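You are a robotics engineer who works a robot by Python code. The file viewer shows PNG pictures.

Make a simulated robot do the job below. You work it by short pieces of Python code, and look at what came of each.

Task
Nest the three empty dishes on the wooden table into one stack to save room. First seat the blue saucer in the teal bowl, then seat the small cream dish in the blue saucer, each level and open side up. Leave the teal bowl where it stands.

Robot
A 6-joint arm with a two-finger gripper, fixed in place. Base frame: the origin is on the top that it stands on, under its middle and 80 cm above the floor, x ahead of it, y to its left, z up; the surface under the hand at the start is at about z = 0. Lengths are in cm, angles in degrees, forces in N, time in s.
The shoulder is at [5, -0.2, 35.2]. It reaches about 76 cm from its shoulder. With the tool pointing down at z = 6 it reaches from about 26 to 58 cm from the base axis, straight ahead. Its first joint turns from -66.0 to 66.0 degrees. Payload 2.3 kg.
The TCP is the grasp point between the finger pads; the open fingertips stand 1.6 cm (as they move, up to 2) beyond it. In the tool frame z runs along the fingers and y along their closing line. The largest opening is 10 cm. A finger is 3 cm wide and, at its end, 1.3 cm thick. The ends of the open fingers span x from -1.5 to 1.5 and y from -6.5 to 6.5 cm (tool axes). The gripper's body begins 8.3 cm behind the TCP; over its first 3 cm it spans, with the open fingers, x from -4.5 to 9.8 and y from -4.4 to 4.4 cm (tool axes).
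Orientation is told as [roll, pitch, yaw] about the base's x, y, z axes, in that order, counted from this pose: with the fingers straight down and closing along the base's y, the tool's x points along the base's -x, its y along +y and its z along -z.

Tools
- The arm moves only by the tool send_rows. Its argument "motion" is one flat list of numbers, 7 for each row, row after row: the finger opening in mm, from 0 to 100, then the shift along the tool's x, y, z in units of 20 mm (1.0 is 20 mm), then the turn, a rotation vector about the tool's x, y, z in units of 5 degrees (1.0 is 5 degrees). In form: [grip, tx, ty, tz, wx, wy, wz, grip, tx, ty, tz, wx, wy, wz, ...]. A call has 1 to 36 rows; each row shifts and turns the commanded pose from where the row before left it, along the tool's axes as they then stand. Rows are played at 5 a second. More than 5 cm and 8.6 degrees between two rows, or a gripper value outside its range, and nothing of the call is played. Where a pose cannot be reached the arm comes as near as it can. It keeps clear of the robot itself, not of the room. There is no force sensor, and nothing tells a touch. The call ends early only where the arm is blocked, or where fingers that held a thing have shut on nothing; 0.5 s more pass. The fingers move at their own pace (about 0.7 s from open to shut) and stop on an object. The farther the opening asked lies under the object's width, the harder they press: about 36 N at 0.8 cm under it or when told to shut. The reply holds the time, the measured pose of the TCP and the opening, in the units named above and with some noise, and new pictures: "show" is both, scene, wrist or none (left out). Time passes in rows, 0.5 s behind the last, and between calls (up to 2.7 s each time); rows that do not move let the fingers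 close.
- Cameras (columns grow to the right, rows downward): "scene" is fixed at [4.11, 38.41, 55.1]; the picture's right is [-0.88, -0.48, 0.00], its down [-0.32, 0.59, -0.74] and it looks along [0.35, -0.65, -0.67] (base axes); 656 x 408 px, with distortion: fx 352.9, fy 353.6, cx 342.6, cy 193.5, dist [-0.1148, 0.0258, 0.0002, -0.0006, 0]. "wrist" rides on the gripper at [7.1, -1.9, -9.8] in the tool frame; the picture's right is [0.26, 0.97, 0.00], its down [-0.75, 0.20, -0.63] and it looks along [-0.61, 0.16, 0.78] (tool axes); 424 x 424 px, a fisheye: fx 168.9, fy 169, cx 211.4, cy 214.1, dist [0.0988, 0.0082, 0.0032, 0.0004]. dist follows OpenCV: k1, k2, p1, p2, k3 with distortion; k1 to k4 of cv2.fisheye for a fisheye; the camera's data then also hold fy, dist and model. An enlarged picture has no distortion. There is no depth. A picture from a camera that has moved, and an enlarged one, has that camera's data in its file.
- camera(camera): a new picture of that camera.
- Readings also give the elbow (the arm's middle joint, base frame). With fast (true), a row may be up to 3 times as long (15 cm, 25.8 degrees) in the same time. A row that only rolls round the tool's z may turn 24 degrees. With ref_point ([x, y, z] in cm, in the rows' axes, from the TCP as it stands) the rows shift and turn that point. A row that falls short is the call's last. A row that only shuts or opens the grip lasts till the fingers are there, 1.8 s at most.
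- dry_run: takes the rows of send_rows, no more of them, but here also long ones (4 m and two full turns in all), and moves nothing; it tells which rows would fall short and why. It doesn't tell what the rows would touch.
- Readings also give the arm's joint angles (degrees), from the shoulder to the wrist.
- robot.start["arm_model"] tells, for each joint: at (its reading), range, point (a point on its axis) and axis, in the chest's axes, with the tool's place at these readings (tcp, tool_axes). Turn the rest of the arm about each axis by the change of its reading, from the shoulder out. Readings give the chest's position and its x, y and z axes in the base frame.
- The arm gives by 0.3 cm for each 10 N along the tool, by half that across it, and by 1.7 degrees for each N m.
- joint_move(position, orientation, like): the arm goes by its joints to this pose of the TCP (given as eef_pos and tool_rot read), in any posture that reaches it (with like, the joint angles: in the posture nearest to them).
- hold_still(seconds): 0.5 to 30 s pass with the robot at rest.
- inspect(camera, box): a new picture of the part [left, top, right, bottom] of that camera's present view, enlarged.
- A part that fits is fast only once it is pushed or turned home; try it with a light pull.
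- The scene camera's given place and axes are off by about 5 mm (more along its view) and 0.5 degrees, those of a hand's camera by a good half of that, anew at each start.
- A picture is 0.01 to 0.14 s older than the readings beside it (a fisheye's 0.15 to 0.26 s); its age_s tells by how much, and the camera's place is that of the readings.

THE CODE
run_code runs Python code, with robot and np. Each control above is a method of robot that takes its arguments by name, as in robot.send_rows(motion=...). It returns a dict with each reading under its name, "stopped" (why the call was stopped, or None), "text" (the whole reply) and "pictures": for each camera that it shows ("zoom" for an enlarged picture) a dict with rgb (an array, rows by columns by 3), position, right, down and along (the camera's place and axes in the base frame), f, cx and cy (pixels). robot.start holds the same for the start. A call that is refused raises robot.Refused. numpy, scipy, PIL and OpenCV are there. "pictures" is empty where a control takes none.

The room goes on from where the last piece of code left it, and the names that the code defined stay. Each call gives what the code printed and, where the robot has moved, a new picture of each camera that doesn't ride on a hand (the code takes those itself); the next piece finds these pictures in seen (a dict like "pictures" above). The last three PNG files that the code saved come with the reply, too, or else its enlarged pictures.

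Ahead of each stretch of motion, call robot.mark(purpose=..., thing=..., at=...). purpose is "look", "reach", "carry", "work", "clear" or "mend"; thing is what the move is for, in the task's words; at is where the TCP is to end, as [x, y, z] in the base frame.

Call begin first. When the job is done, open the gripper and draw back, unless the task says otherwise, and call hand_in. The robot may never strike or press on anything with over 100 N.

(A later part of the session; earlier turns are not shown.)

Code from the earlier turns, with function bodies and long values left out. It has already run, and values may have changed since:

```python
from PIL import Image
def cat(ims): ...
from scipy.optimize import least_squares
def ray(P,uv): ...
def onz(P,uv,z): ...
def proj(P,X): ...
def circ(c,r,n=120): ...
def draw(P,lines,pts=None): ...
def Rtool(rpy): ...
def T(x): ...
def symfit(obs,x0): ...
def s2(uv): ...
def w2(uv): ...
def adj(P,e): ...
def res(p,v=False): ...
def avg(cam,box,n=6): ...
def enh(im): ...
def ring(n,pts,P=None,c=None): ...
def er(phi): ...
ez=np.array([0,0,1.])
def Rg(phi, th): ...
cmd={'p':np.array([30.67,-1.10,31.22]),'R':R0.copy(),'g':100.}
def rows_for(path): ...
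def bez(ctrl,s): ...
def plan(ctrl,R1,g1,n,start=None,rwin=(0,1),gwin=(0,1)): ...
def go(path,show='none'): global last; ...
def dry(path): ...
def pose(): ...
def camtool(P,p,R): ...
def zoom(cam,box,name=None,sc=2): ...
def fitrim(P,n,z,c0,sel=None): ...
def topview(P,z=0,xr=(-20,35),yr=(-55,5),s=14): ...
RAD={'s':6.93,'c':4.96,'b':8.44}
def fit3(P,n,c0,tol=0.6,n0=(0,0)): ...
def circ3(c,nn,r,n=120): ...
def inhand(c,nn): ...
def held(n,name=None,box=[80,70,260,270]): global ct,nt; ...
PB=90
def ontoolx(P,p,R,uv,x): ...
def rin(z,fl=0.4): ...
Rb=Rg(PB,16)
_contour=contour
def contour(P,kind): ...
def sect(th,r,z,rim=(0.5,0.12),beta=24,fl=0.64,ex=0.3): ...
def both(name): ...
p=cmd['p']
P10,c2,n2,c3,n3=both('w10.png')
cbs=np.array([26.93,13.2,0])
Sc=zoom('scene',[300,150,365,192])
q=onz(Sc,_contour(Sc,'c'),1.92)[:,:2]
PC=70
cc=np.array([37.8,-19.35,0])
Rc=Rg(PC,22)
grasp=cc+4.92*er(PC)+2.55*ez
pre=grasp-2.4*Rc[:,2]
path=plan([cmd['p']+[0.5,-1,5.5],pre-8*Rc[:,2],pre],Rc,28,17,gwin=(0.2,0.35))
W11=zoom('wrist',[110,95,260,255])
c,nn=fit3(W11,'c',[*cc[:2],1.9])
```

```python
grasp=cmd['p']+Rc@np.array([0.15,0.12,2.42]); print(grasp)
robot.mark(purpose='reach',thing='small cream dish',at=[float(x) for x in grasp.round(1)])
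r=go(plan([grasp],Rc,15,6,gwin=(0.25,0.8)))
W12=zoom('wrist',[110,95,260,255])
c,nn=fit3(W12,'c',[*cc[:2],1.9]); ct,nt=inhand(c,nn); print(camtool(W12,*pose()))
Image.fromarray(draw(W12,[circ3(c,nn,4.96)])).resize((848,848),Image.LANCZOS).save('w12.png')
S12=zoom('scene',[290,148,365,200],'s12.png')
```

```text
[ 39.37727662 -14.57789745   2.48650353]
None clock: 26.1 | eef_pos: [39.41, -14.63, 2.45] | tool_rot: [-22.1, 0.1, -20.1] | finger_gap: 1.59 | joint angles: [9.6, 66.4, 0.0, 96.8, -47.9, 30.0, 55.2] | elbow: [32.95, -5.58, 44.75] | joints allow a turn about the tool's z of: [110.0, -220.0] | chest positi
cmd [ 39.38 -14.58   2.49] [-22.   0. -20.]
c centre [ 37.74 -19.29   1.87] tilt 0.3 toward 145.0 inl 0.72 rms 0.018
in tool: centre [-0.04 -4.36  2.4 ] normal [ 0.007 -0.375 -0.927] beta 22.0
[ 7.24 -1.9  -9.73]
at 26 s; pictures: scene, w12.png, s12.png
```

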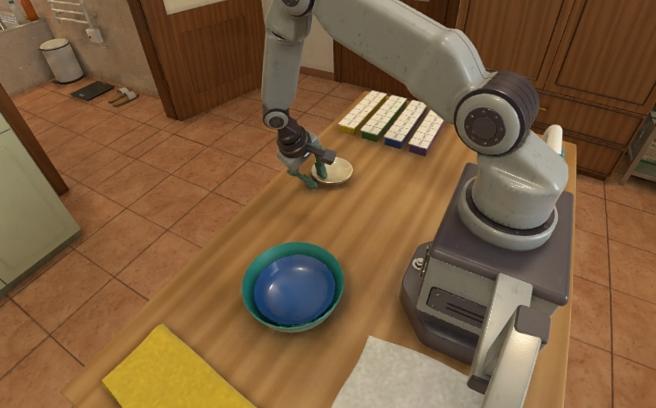

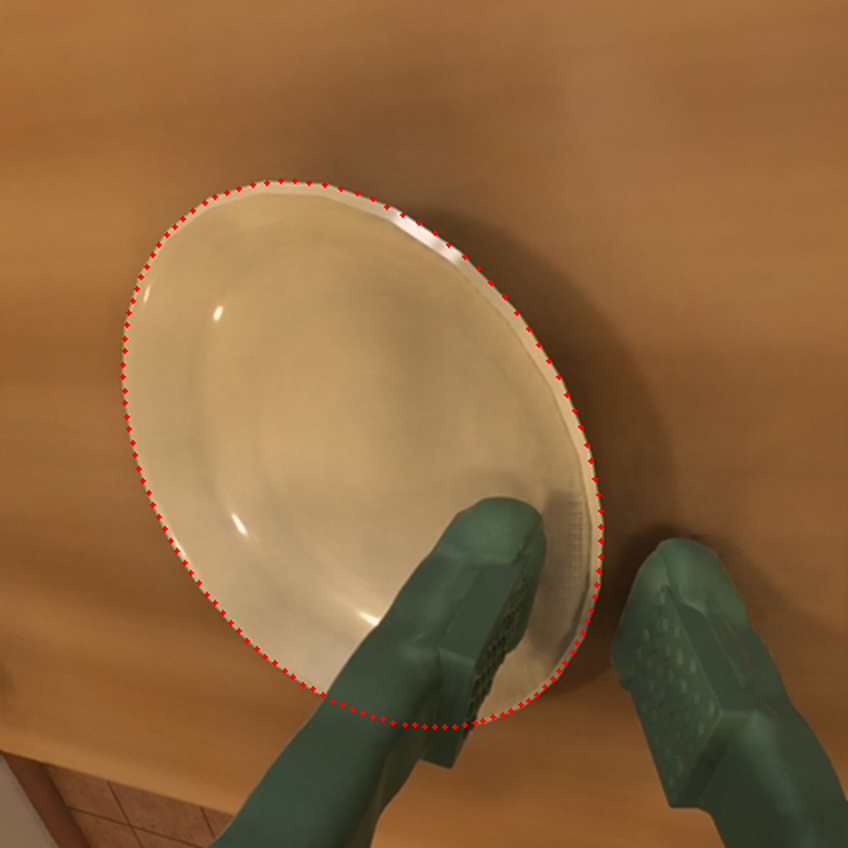

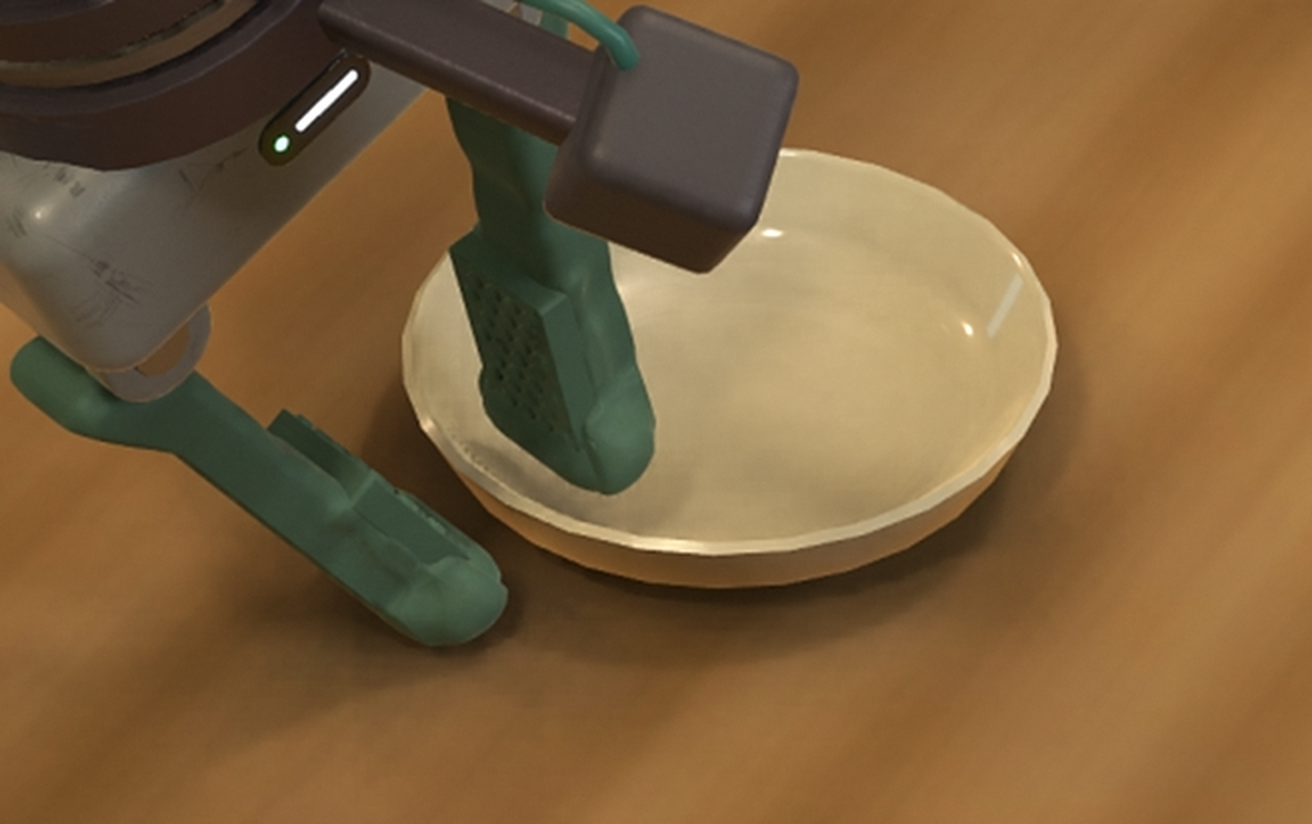

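```python
r=go([(cmd['p'],cmd['R'],0)])
P,c,nn=held('c','w13.png',[110,95,260,255])
if 0.3<last['finger_gap']<0.9 and nn[2]>np.cos(np.radians(8)):
    robot.mark(purpose='carry',thing='small cream dish',at=[26.9,17.5,4.1])
    r=go(plan([cmd['p']+1.5*ez,cmd['p']+[-0.1,0.6,2.6]],Rc,0,5))
    P,c,nn=held('c','w14.png',[110,95,260,255])
S14=zoom('scene',[280,135,365,200],'s14.png')
```

```text
None clock: 26.8 | eef_pos: [39.4, -14.64, 2.45] | tool_rot: [-22.2, 0.1, -20.2] | finger_gap: 0.55 | joint angles: [9.5, 66.4, 0.0, 96.8, -48.0, 30.1, 55.3] | elbow: [32.95, -5.58, 44.75] | joints allow a turn about the tool's z of: [110.0, -220.0] | chest positio
cmd [ 39.38 -14.58   2.49] [-22.   0. -20.]
c centre [ 37.98 -19.11   1.89] tilt 0.3 toward 154.0 inl 0.73 rms 0.019
in tool: centre [-0.21 -4.12  2.28] normal [ 0.007 -0.377 -0.926] beta 22.2
None clock: 28.3 | eef_pos: [39.27, -14.1, 5.1] | tool_rot: [-22.2, 0.1, -20.1] | finger_gap: 0.52 | joint angles: [8.8, 61.7, 0.0, 99.9, -45.3, 31.2, 53.1] | elbow: [32.1, -4.92, 47.36] | joints allow a turn about the tool's z of: [120.0, -220.0] | chest position:
cmd [ 39.28 -13.98   5.09] [-22.   0. -20.]
c centre [ 37.85 -18.58   3.63] tilt 9.3 toward -113.0 inl 0.69 rms 0.026
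in tool: centre [-0.21 -3.79  3.13] normal [ 0.01  -0.523 -0.852] beta 31.5
at 28 s; pictures: scene, w13.png, w14.png, s14.png
```

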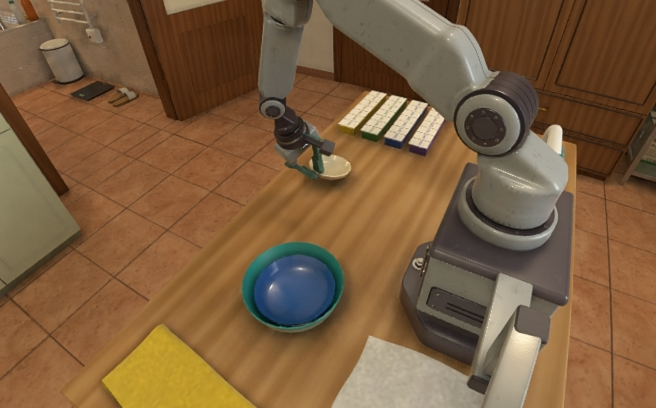

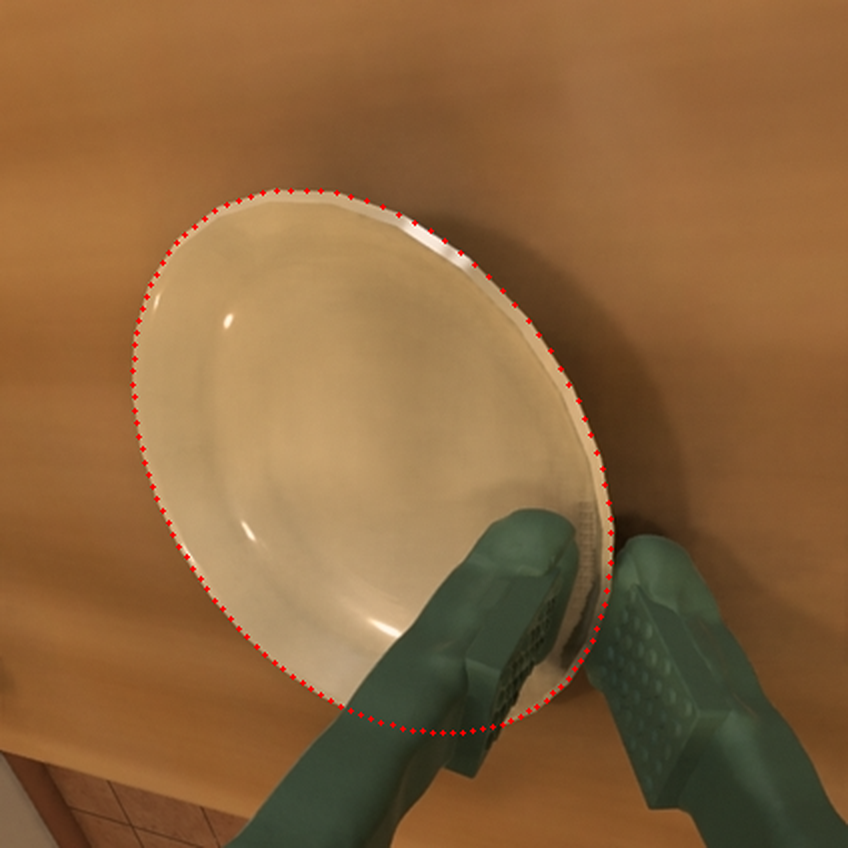

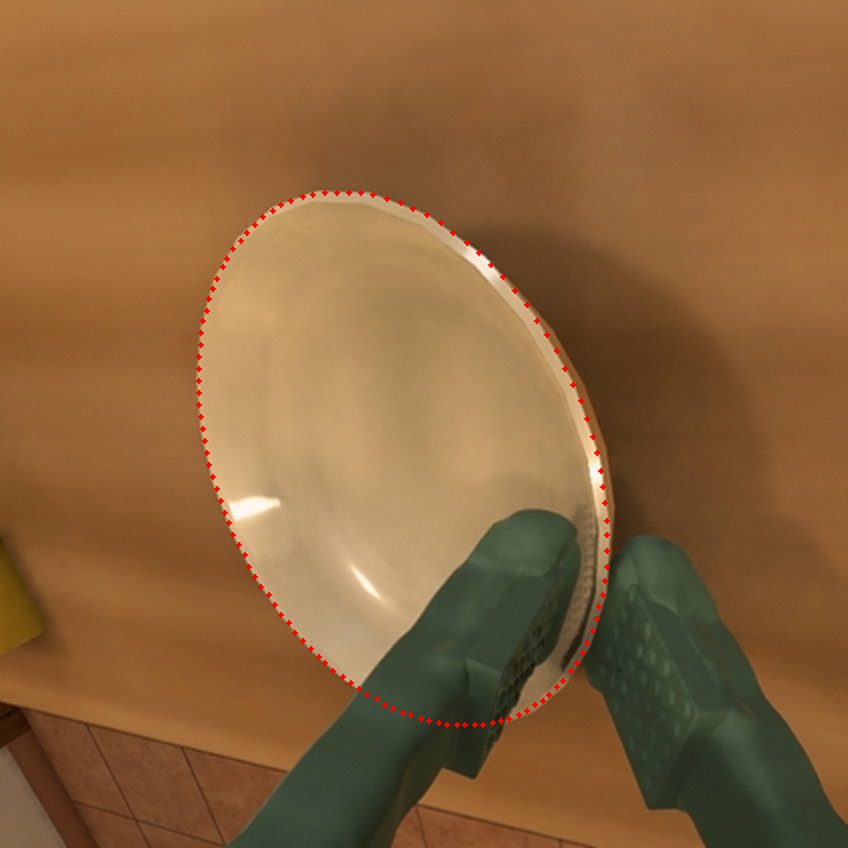

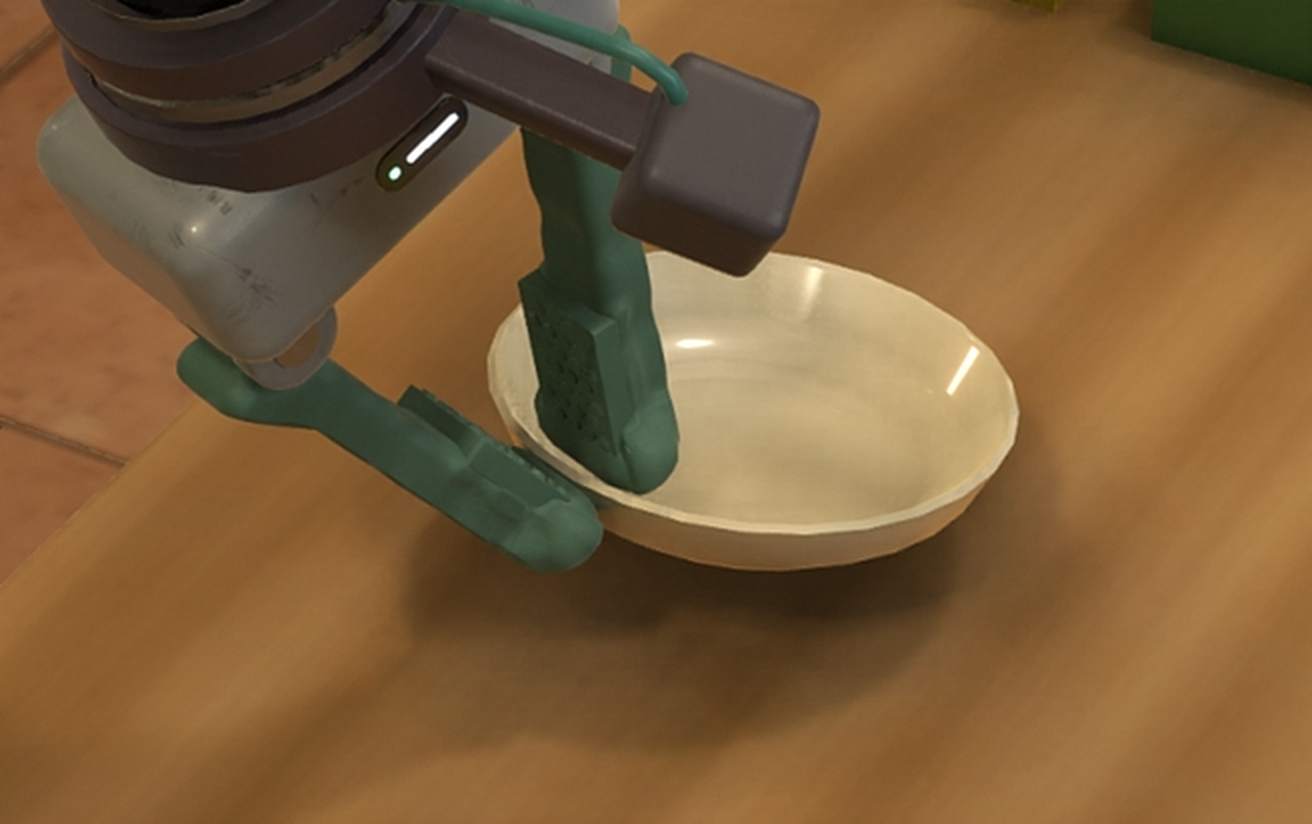

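```python
Rp=Rg(PB,25)
tgt=cbs+[0,-0.5,7.0]-Rp@ct
path=plan([cmd['p']+[-1.5,6,8],tgt+[2,-6,7.0],tgt+[0,0,3.5],tgt],Rp,0,18)
dry(path)
for q,Q,g in path: 
    c=q+Q@ct; print(c.round(1),np.linalg.norm((c-cbs)[:2]).round(1))
ok=all((q+Q@ct)[2]>8.8 for q,Q,g in path if 2.5<np.linalg.norm((q+Q@ct-cbs)[:2])<16)
if ok:
    r=go(path)
    P15,c,nn=held('c','w15.png',[90,70,280,270])
    fit3(P15,'b',[*cbs[:2],5.15]); print(camtool(P15,*pose()))
    S15=zoom('scene',[215,225,360,340],'s15.png')
```

```text
every row is in reach
[ 37.8 -18.3   3.9] 33.3
[ 37.7 -17.6   4.6] 32.7
[ 37.4 -16.6   5.6] 31.6
[ 37.  -15.1   6.7] 30.0
[ 36.3 -13.2   7.8] 28.0
[ 35.5 -10.9   8.8] 25.6
[34.6 -8.4  9.7] 22.9
[33.6 -5.7 10.5] 20.1
[32.6 -2.9 11. ] 17.1
[31.5 -0.1 11.3] 14.0
[30.4  2.7 11.4] 11.0
[29.4  5.4 11.3] 8.2
[28.6  7.8 10.9] 5.6
[27.8  9.9 10.3] 3.4
[27.3 11.5  9.3] 1.8
[27.  12.4  8.2] 0.8
[26.9 12.7  7.3] 0.5
[26.9 12.7  7. ] 0.5
None clock: 32.3 | eef_pos: [26.74, 17.18, 8.22] | tool_rot: [-24.9, 0.1, -0.1] | finger_gap: 0.52 | joint angles: [-44.6, 53.3, 0.0, 116.1, -33.3, 33.1, 76.2] | elbow: [21.59, 21.35, 51.2] | joints allow a turn about the tool's z of: [90.0, -250.0] | chest positio
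cmd [26.72 17.46  8.24] [-25.   0.  -0.]
c centre [26.88 12.26  6.6 ] tilt 6.8 toward -112.0 inl 0.59 rms 0.039
in tool: centre [-0.16 -3.78  3.54] normal [ 0.045 -0.518 -0.854] beta 31.2
b centre [27.08 13.33  4.97] tilt 0.0 toward -115.0 inl 0.7 rms 0.025
[ 7.33 -1.66 -9.75]
at 32 s; pictures: scene, w15.png, s15.png
```

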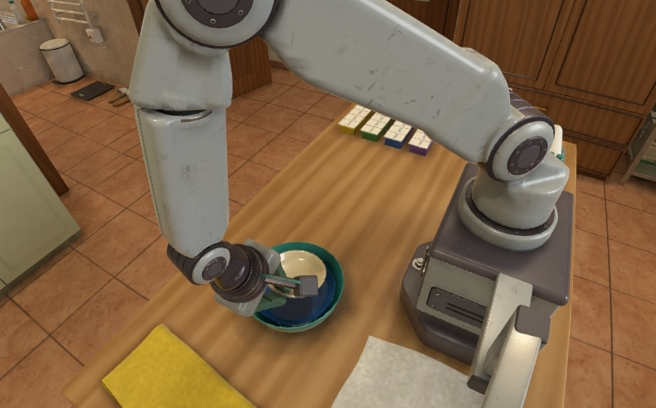

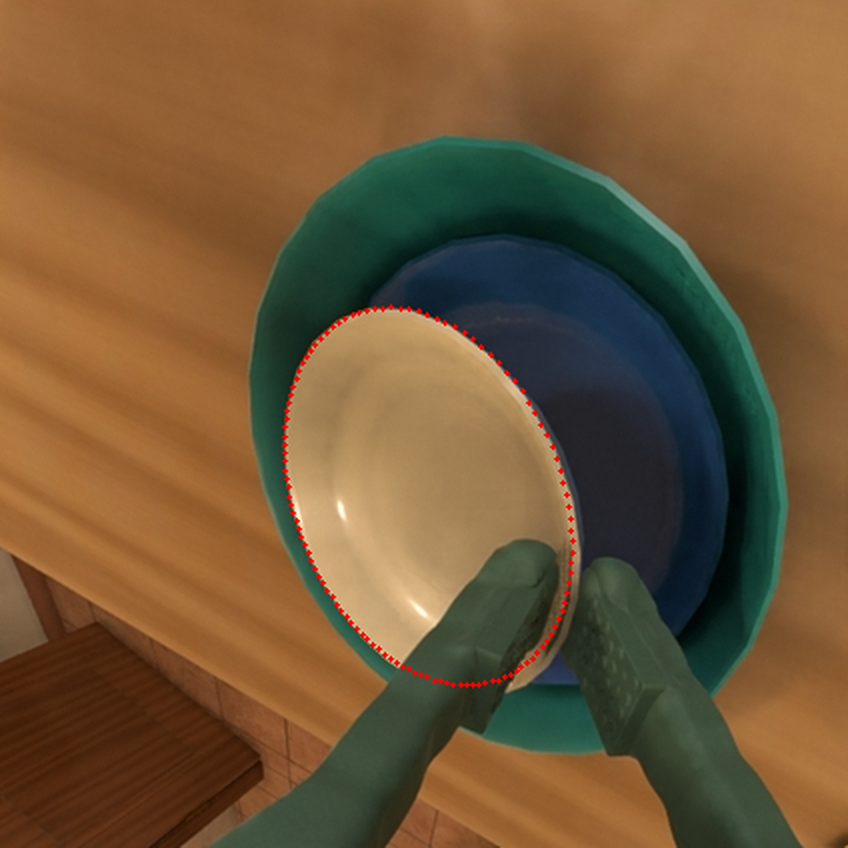

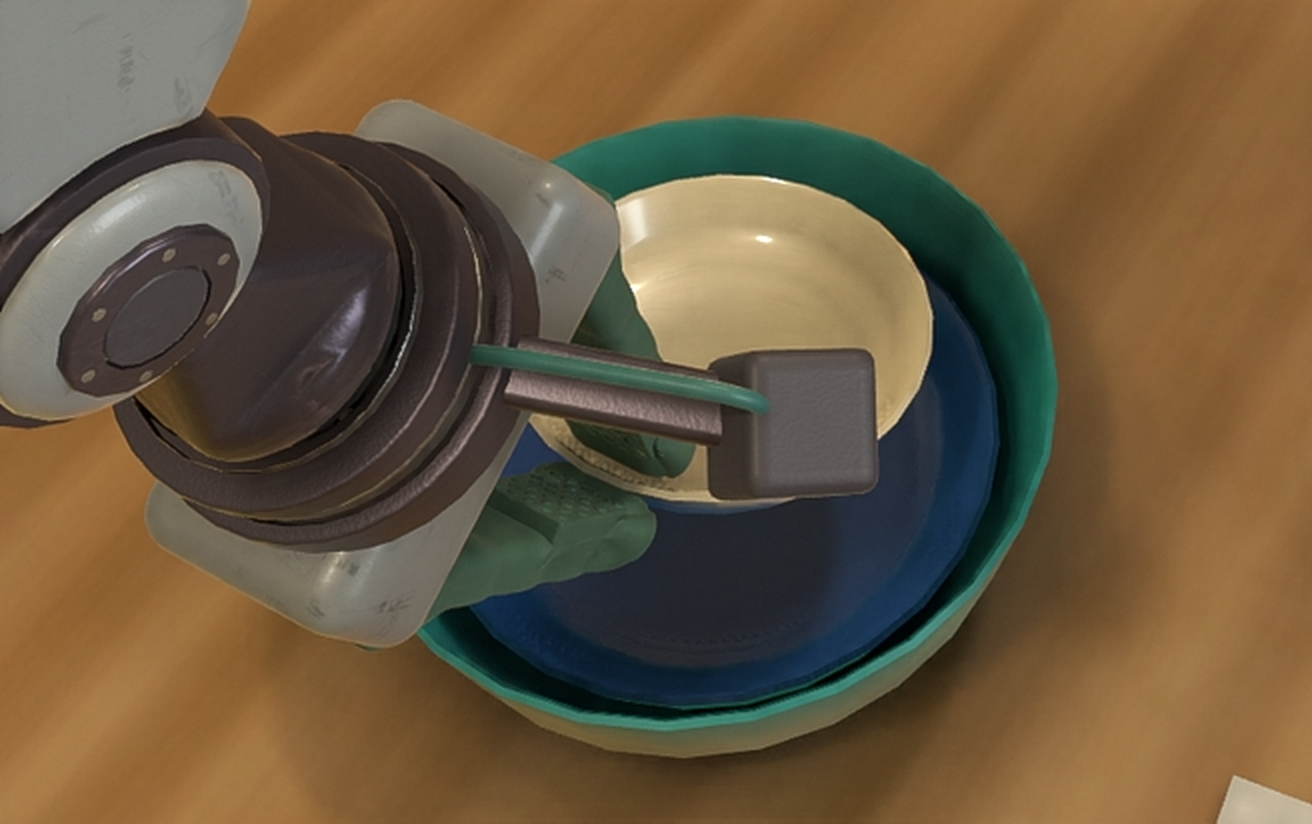

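```python
P,c,nn=held('c','w15b.png',[110,95,260,255])
if np.linalg.norm(ct-[-0.21,-3.79,3.13])<0.6:
    tgt=np.array([26.85,17.45,4.4])
    robot.mark(purpose='carry',thing='small cream dish',at=[float(x) for x in tgt.round(1)])
    r=go(plan([tgt],Rp,0,7))
    P,c,nn=held('c','w16.png',[110,95,260,255])
    P16=zoom('wrist',[80,65,275,270]); fit3(P16,'b',[*cbs[:2],5.15]); print(camtool(P16,*pose()))
    S16=zoom('scene',[215,225,360,340],'s16.png')
```

```text
c centre [26.78 12.67  7.06] tilt 7.1 toward -94.0 inl 0.67 rms 0.026
in tool: centre [-0.05 -3.6   2.95] normal [ 0.01  -0.53  -0.848] beta 32.0
None clock: 33.9 | eef_pos: [26.8, 17.46, 4.48] | tool_rot: [-24.9, 0.1, -0.1] | finger_gap: 0.52 | joint angles: [-44.5, 60.5, 0.0, 112.6, -36.8, 30.1, 80.2] | elbow: [22.92, 22.64, 47.69] | joints allow a turn about the tool's z of: [90.0, -250.0] | chest positio
cmd [26.85 17.45  4.4 ] [-25.   0.   0.]
c centre [27.   12.49  3.28] tilt 7.3 toward -95.0 inl 0.68 rms 0.027
in tool: centre [-0.21 -4.01  3.18] normal [ 0.014 -0.532 -0.847] beta 32.1
b centre [27.03 13.03  4.96] tilt 0.3 toward 140.0 inl 0.8 rms 0.028
[ 7.17 -2.02 -9.56]
at 34 s; pictures: scene, w15b.png, w16.png, s16.png
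```

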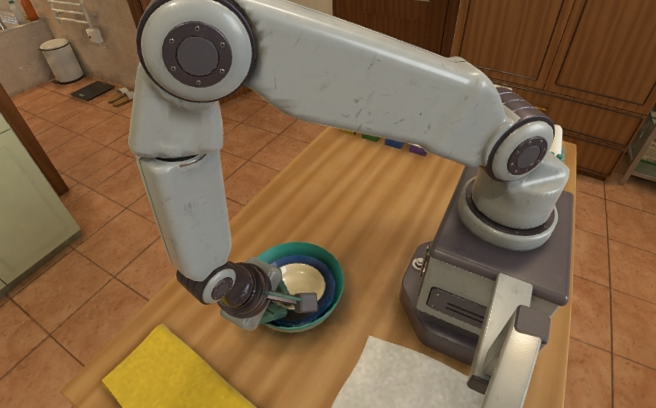

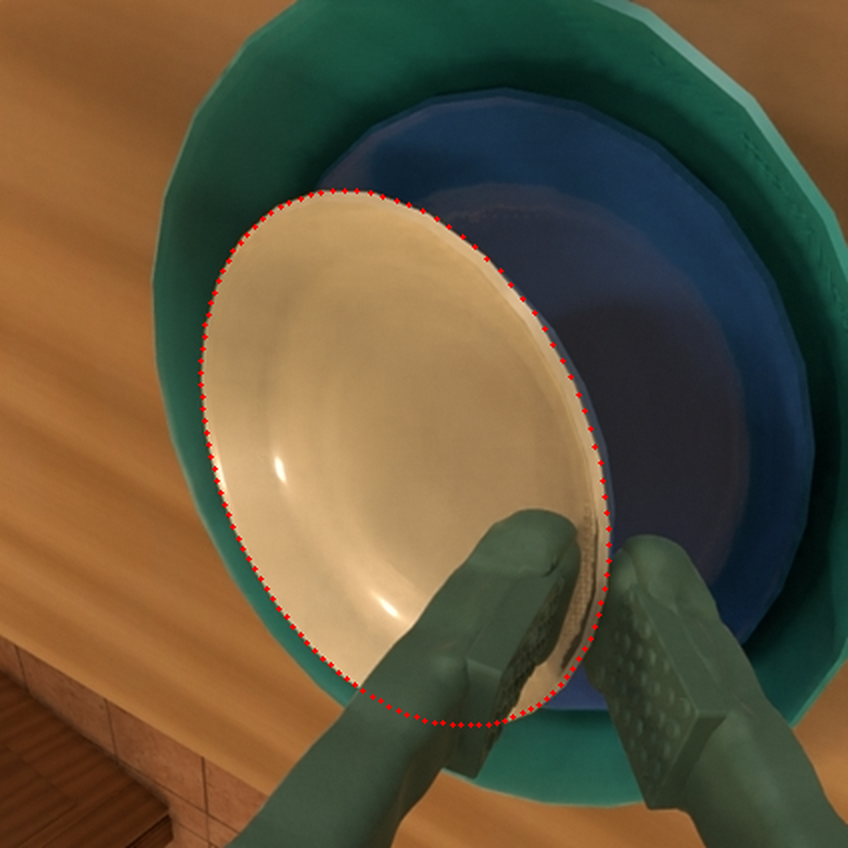

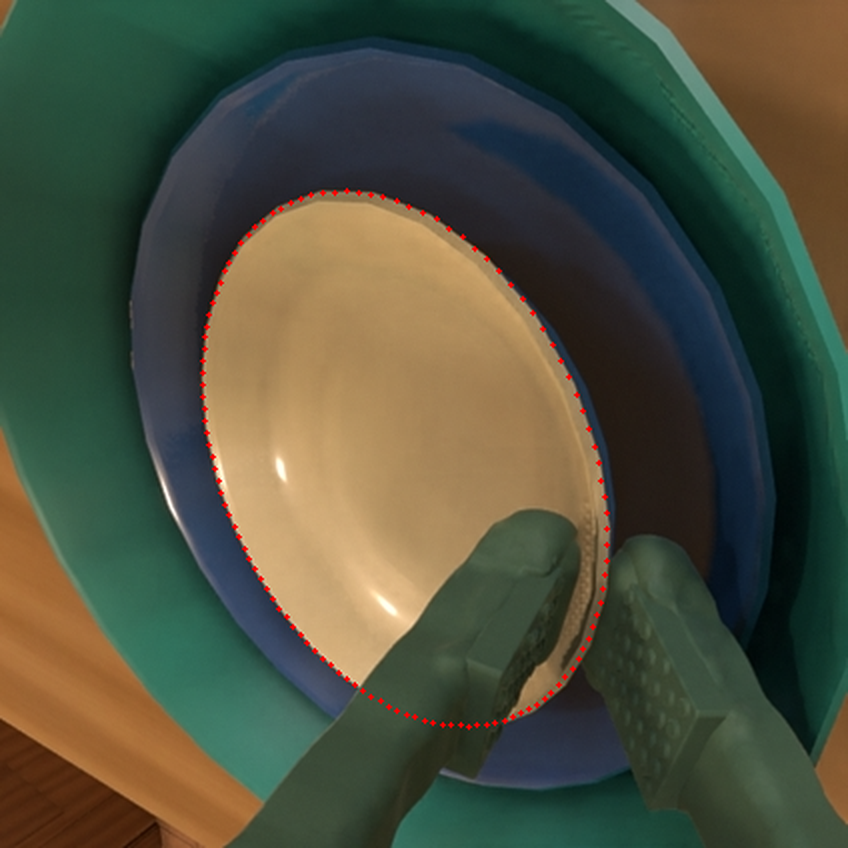

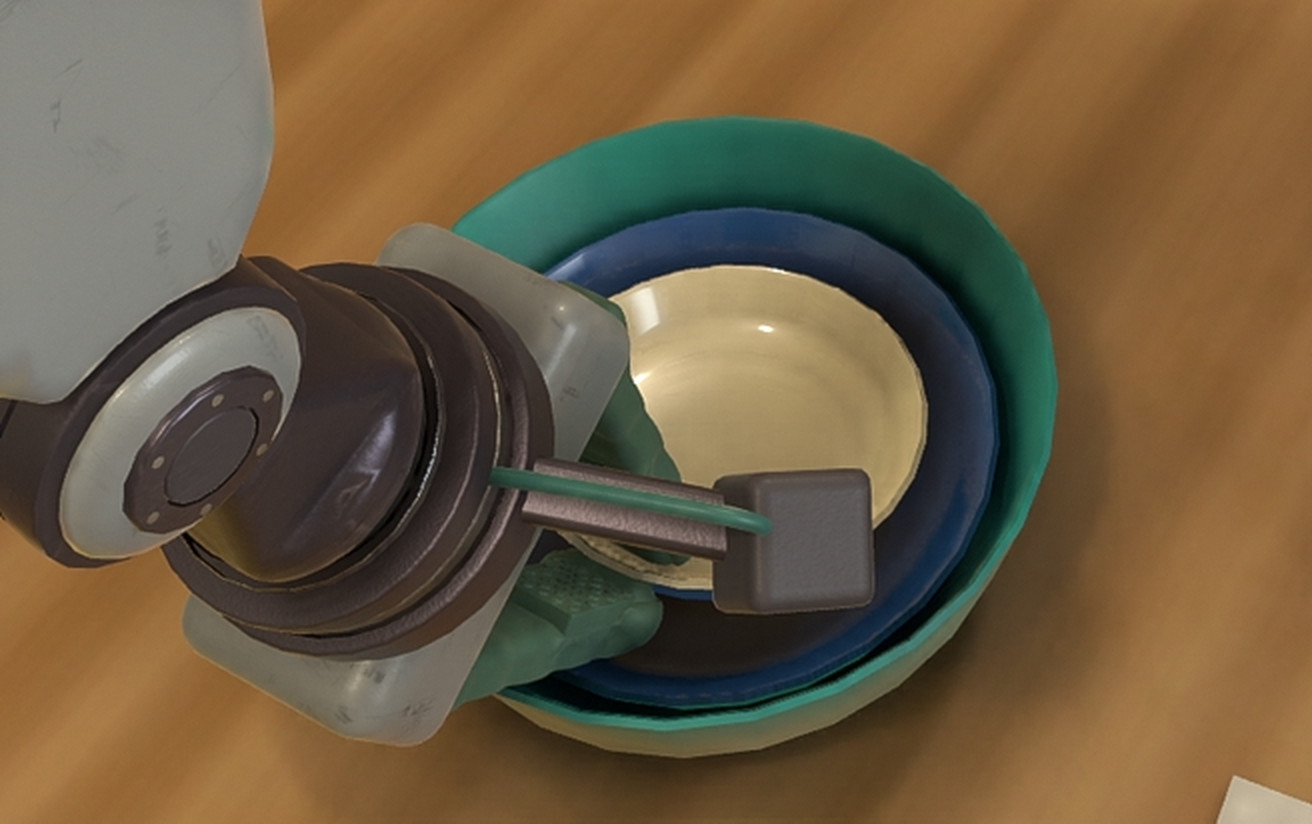

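```python
robot.mark(purpose='clear',thing='small cream dish',at=[31.0,19.0,19.0])
r=go([(cmd['p'],cmd['R'],12.5)])
P=zoom('wrist',[110,95,260,255],'w17.png'); c,nn=fit3(P,'c',[27,12.6,2.9]); inhand(c,nn)
P17=zoom('wrist',[80,65,275,270]); fit3(P17,'b',[*cbs[:2],5.15]); print(camtool(P17,*pose()))
S17=zoom('scene',[215,225,360,340],'s17.png')
```

```text
None clock: 34.4 | eef_pos: [26.87, 17.44, 4.44] | tool_rot: [-24.9, 0.1, -0.1] | finger_gap: 1.29 | joint angles: [-44.4, 60.5, 0.0, 112.7, -37.0, 30.0, 80.3] | elbow: [23.22, 22.29, 47.59] | joints allow a turn about the tool's z of: [90.0, -250.0] | chest positi
cmd [26.85 17.45  4.4 ] [-25.   0.   0.]
c centre [27.   12.88  2.84] tilt 4.0 toward -105.0 inl 0.69 rms 0.02
in tool: centre [-0.14 -3.46  3.38] normal [ 0.02  -0.481 -0.877] beta 28.8
b centre [27.04 13.43  4.98] tilt 0.3 toward 163.0 inl 0.81 rms 0.029
[ 7.24 -1.89 -9.62]
at 34 s; pictures: scene, w17.png, s17.png
```

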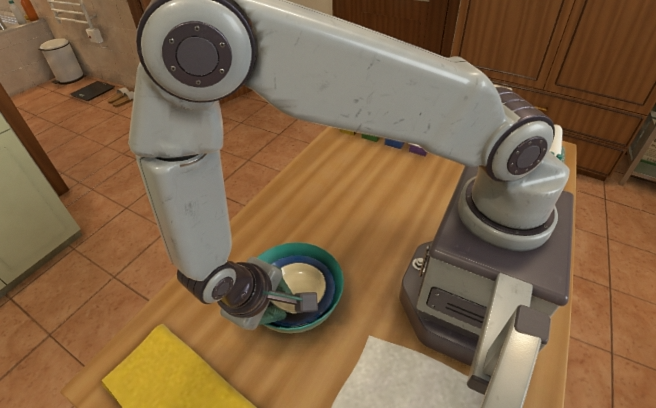

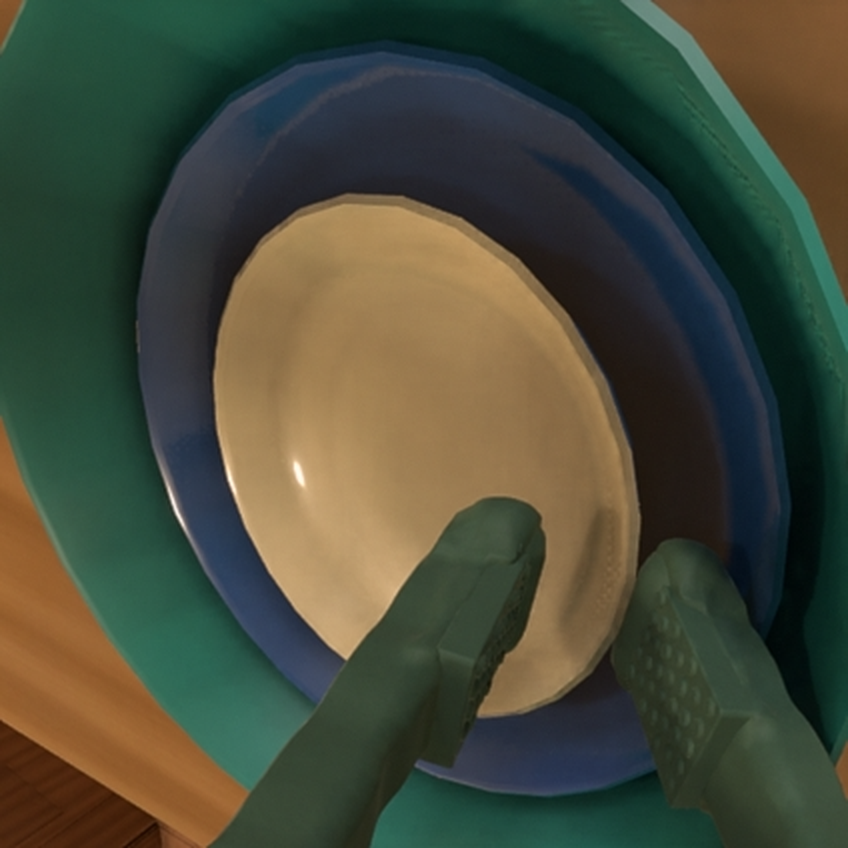

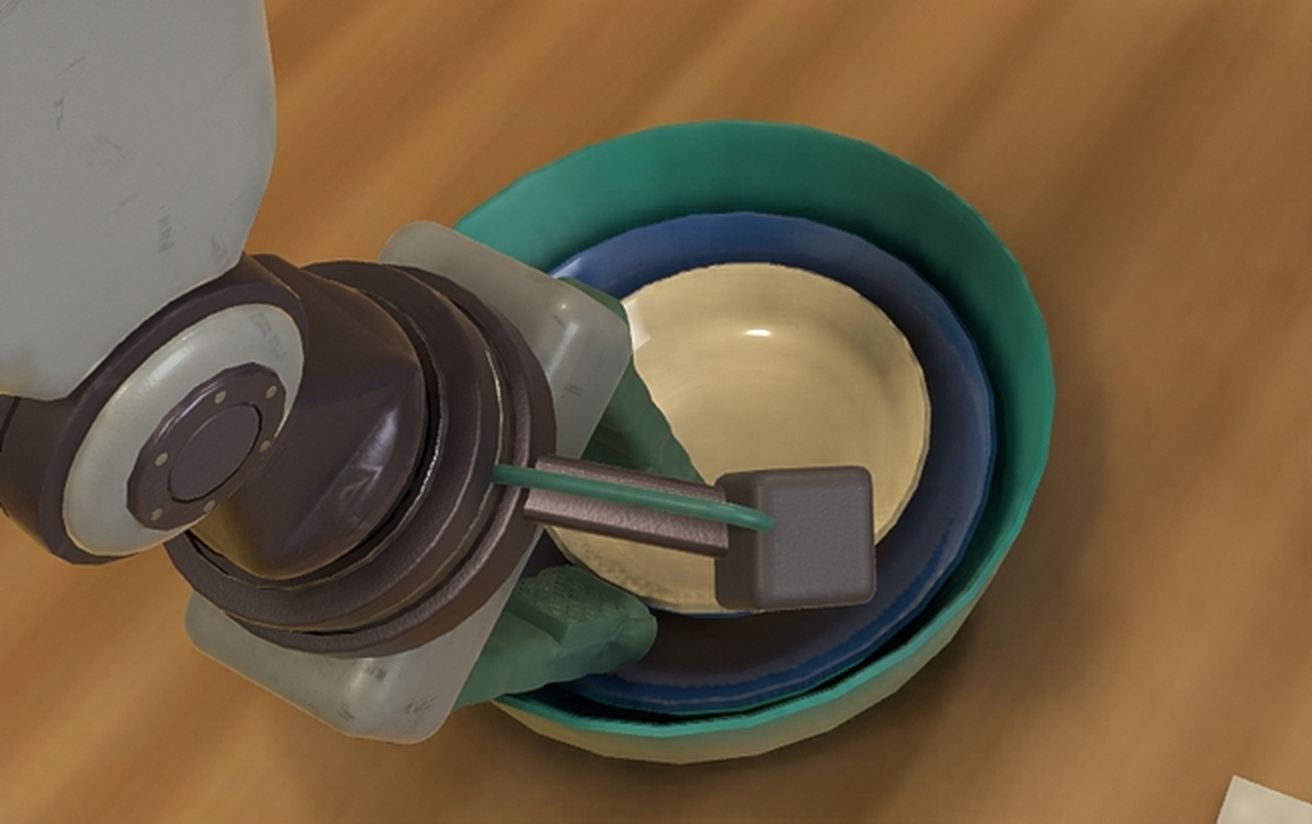

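```python
p=cmd['p']; d=np.array([0,np.sin(np.radians(34)),np.cos(np.radians(34))])
end=p+[0.8,5.5,12.5]
path=plan([p+3*d,p+7*d,end],Rp,100,16,gwin=(0.45,0.95))
dry(path); print([(np.round(q-p,2).tolist(),round(g)) for q,_,g in path[:10]])
robot.mark(purpose='clear',thing='small cream dish',at=[float(x) for x in end.round(1)])
r=go(path)
P=zoom('wrist',[120,70,260,200])
f={n:fit3(P,n,[27,13.2,z]) for n,z in (('b',5.1),('s',3.2),('c',2.8))}
Image.fromarray(draw(P,[circ3(*f[n],RAD[n]) for n in f])).resize((848,848),Image.LANCZOS).save('w18.png')
S18=zoom('scene',[215,225,360,340],'s18.png')
```

```text
every row is in reach
[([0.0, 0.09, 0.13], 12), ([0.0, 0.33, 0.49], 12), ([0.0, 0.71, 1.06], 12), ([0.01, 1.18, 1.8], 12), ([0.03, 1.72, 2.69], 12), ([0.06, 2.29, 3.71], 12), ([0.11, 2.85, 4.81], 12), ([0.18, 3.39, 5.98], 21), ([0.26, 3.87, 7.17], 38), ([0.36, 4.3, 8.33], 53)]
None clock: 38.1 | eef_pos: [27.62, 22.93, 16.86] | tool_rot: [-24.9, 0.2, 0.2] | finger_gap: 9.99 | joint angles: [-49.1, 42.5, 0.0, 105.1, -19.9, 53.4, 63.9] | elbow: [17.79, 20.33, 55.09] | joints allow a turn about the tool's z of: [100.0, -230.0] | chest posit
cmd [27.65 22.95 16.9 ] [-25.   0.   0.]
b centre [27.15 13.34  5.07] tilt 0.1 toward 25.0 inl 1.0 rms 0.023
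s centre [27.12 13.33  3.13] tilt 0.3 toward 11.0 inl 0.99 rms 0.033
c centre [27.11 12.52  2.63] tilt 0.3 toward 158.0 inl 1.0 rms 0.02
at 38 s; pictures: scene, w18.png, s18.png
```

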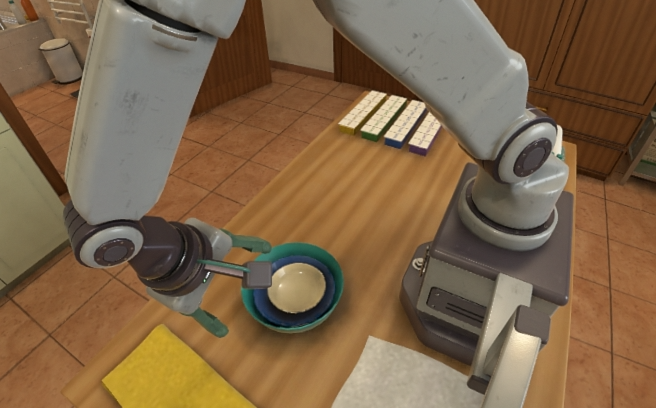

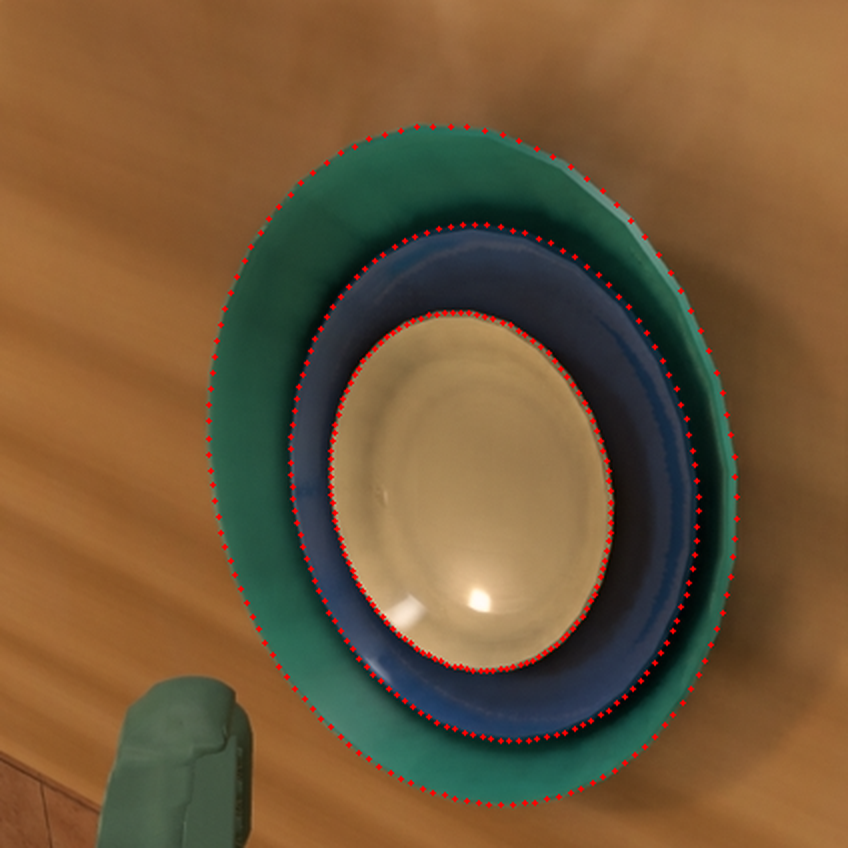

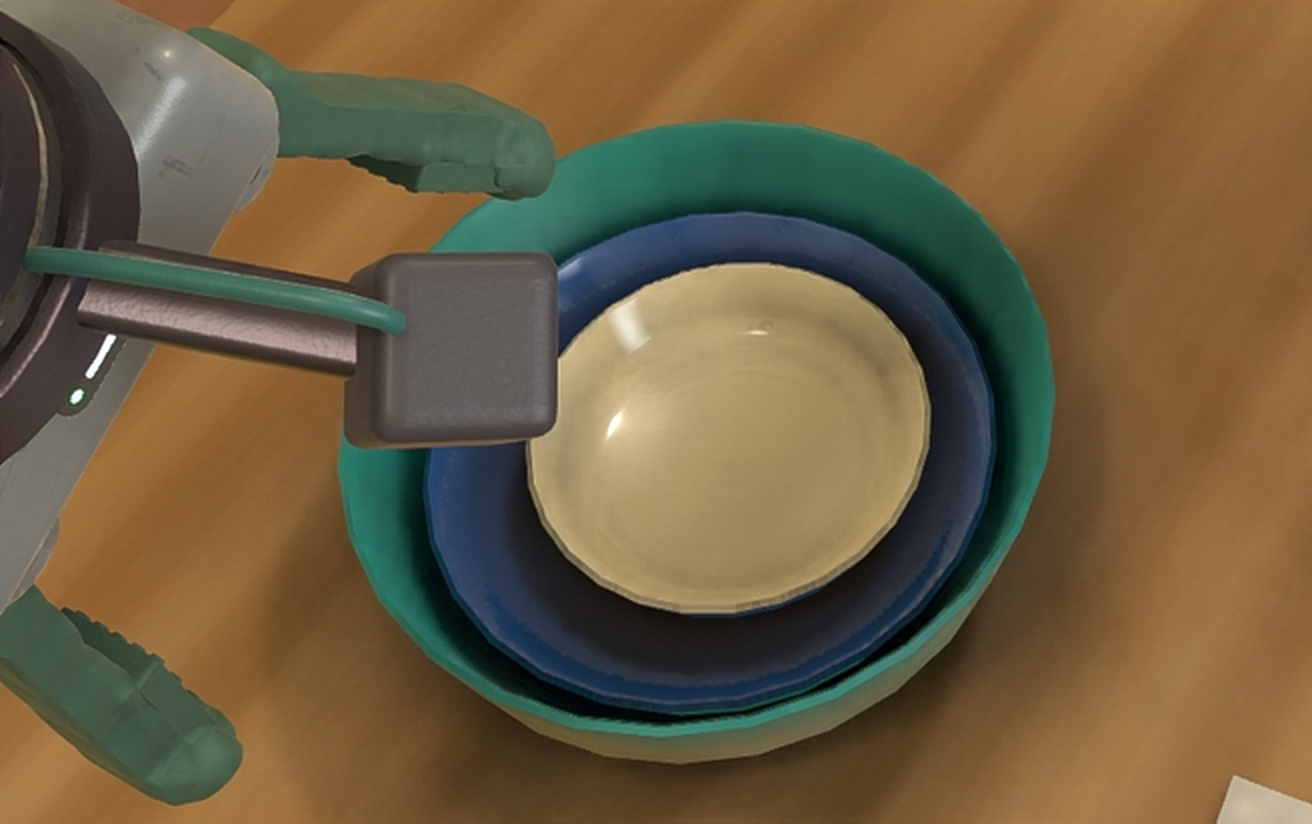

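Request:
hand_in()

```text
Handed in.
```

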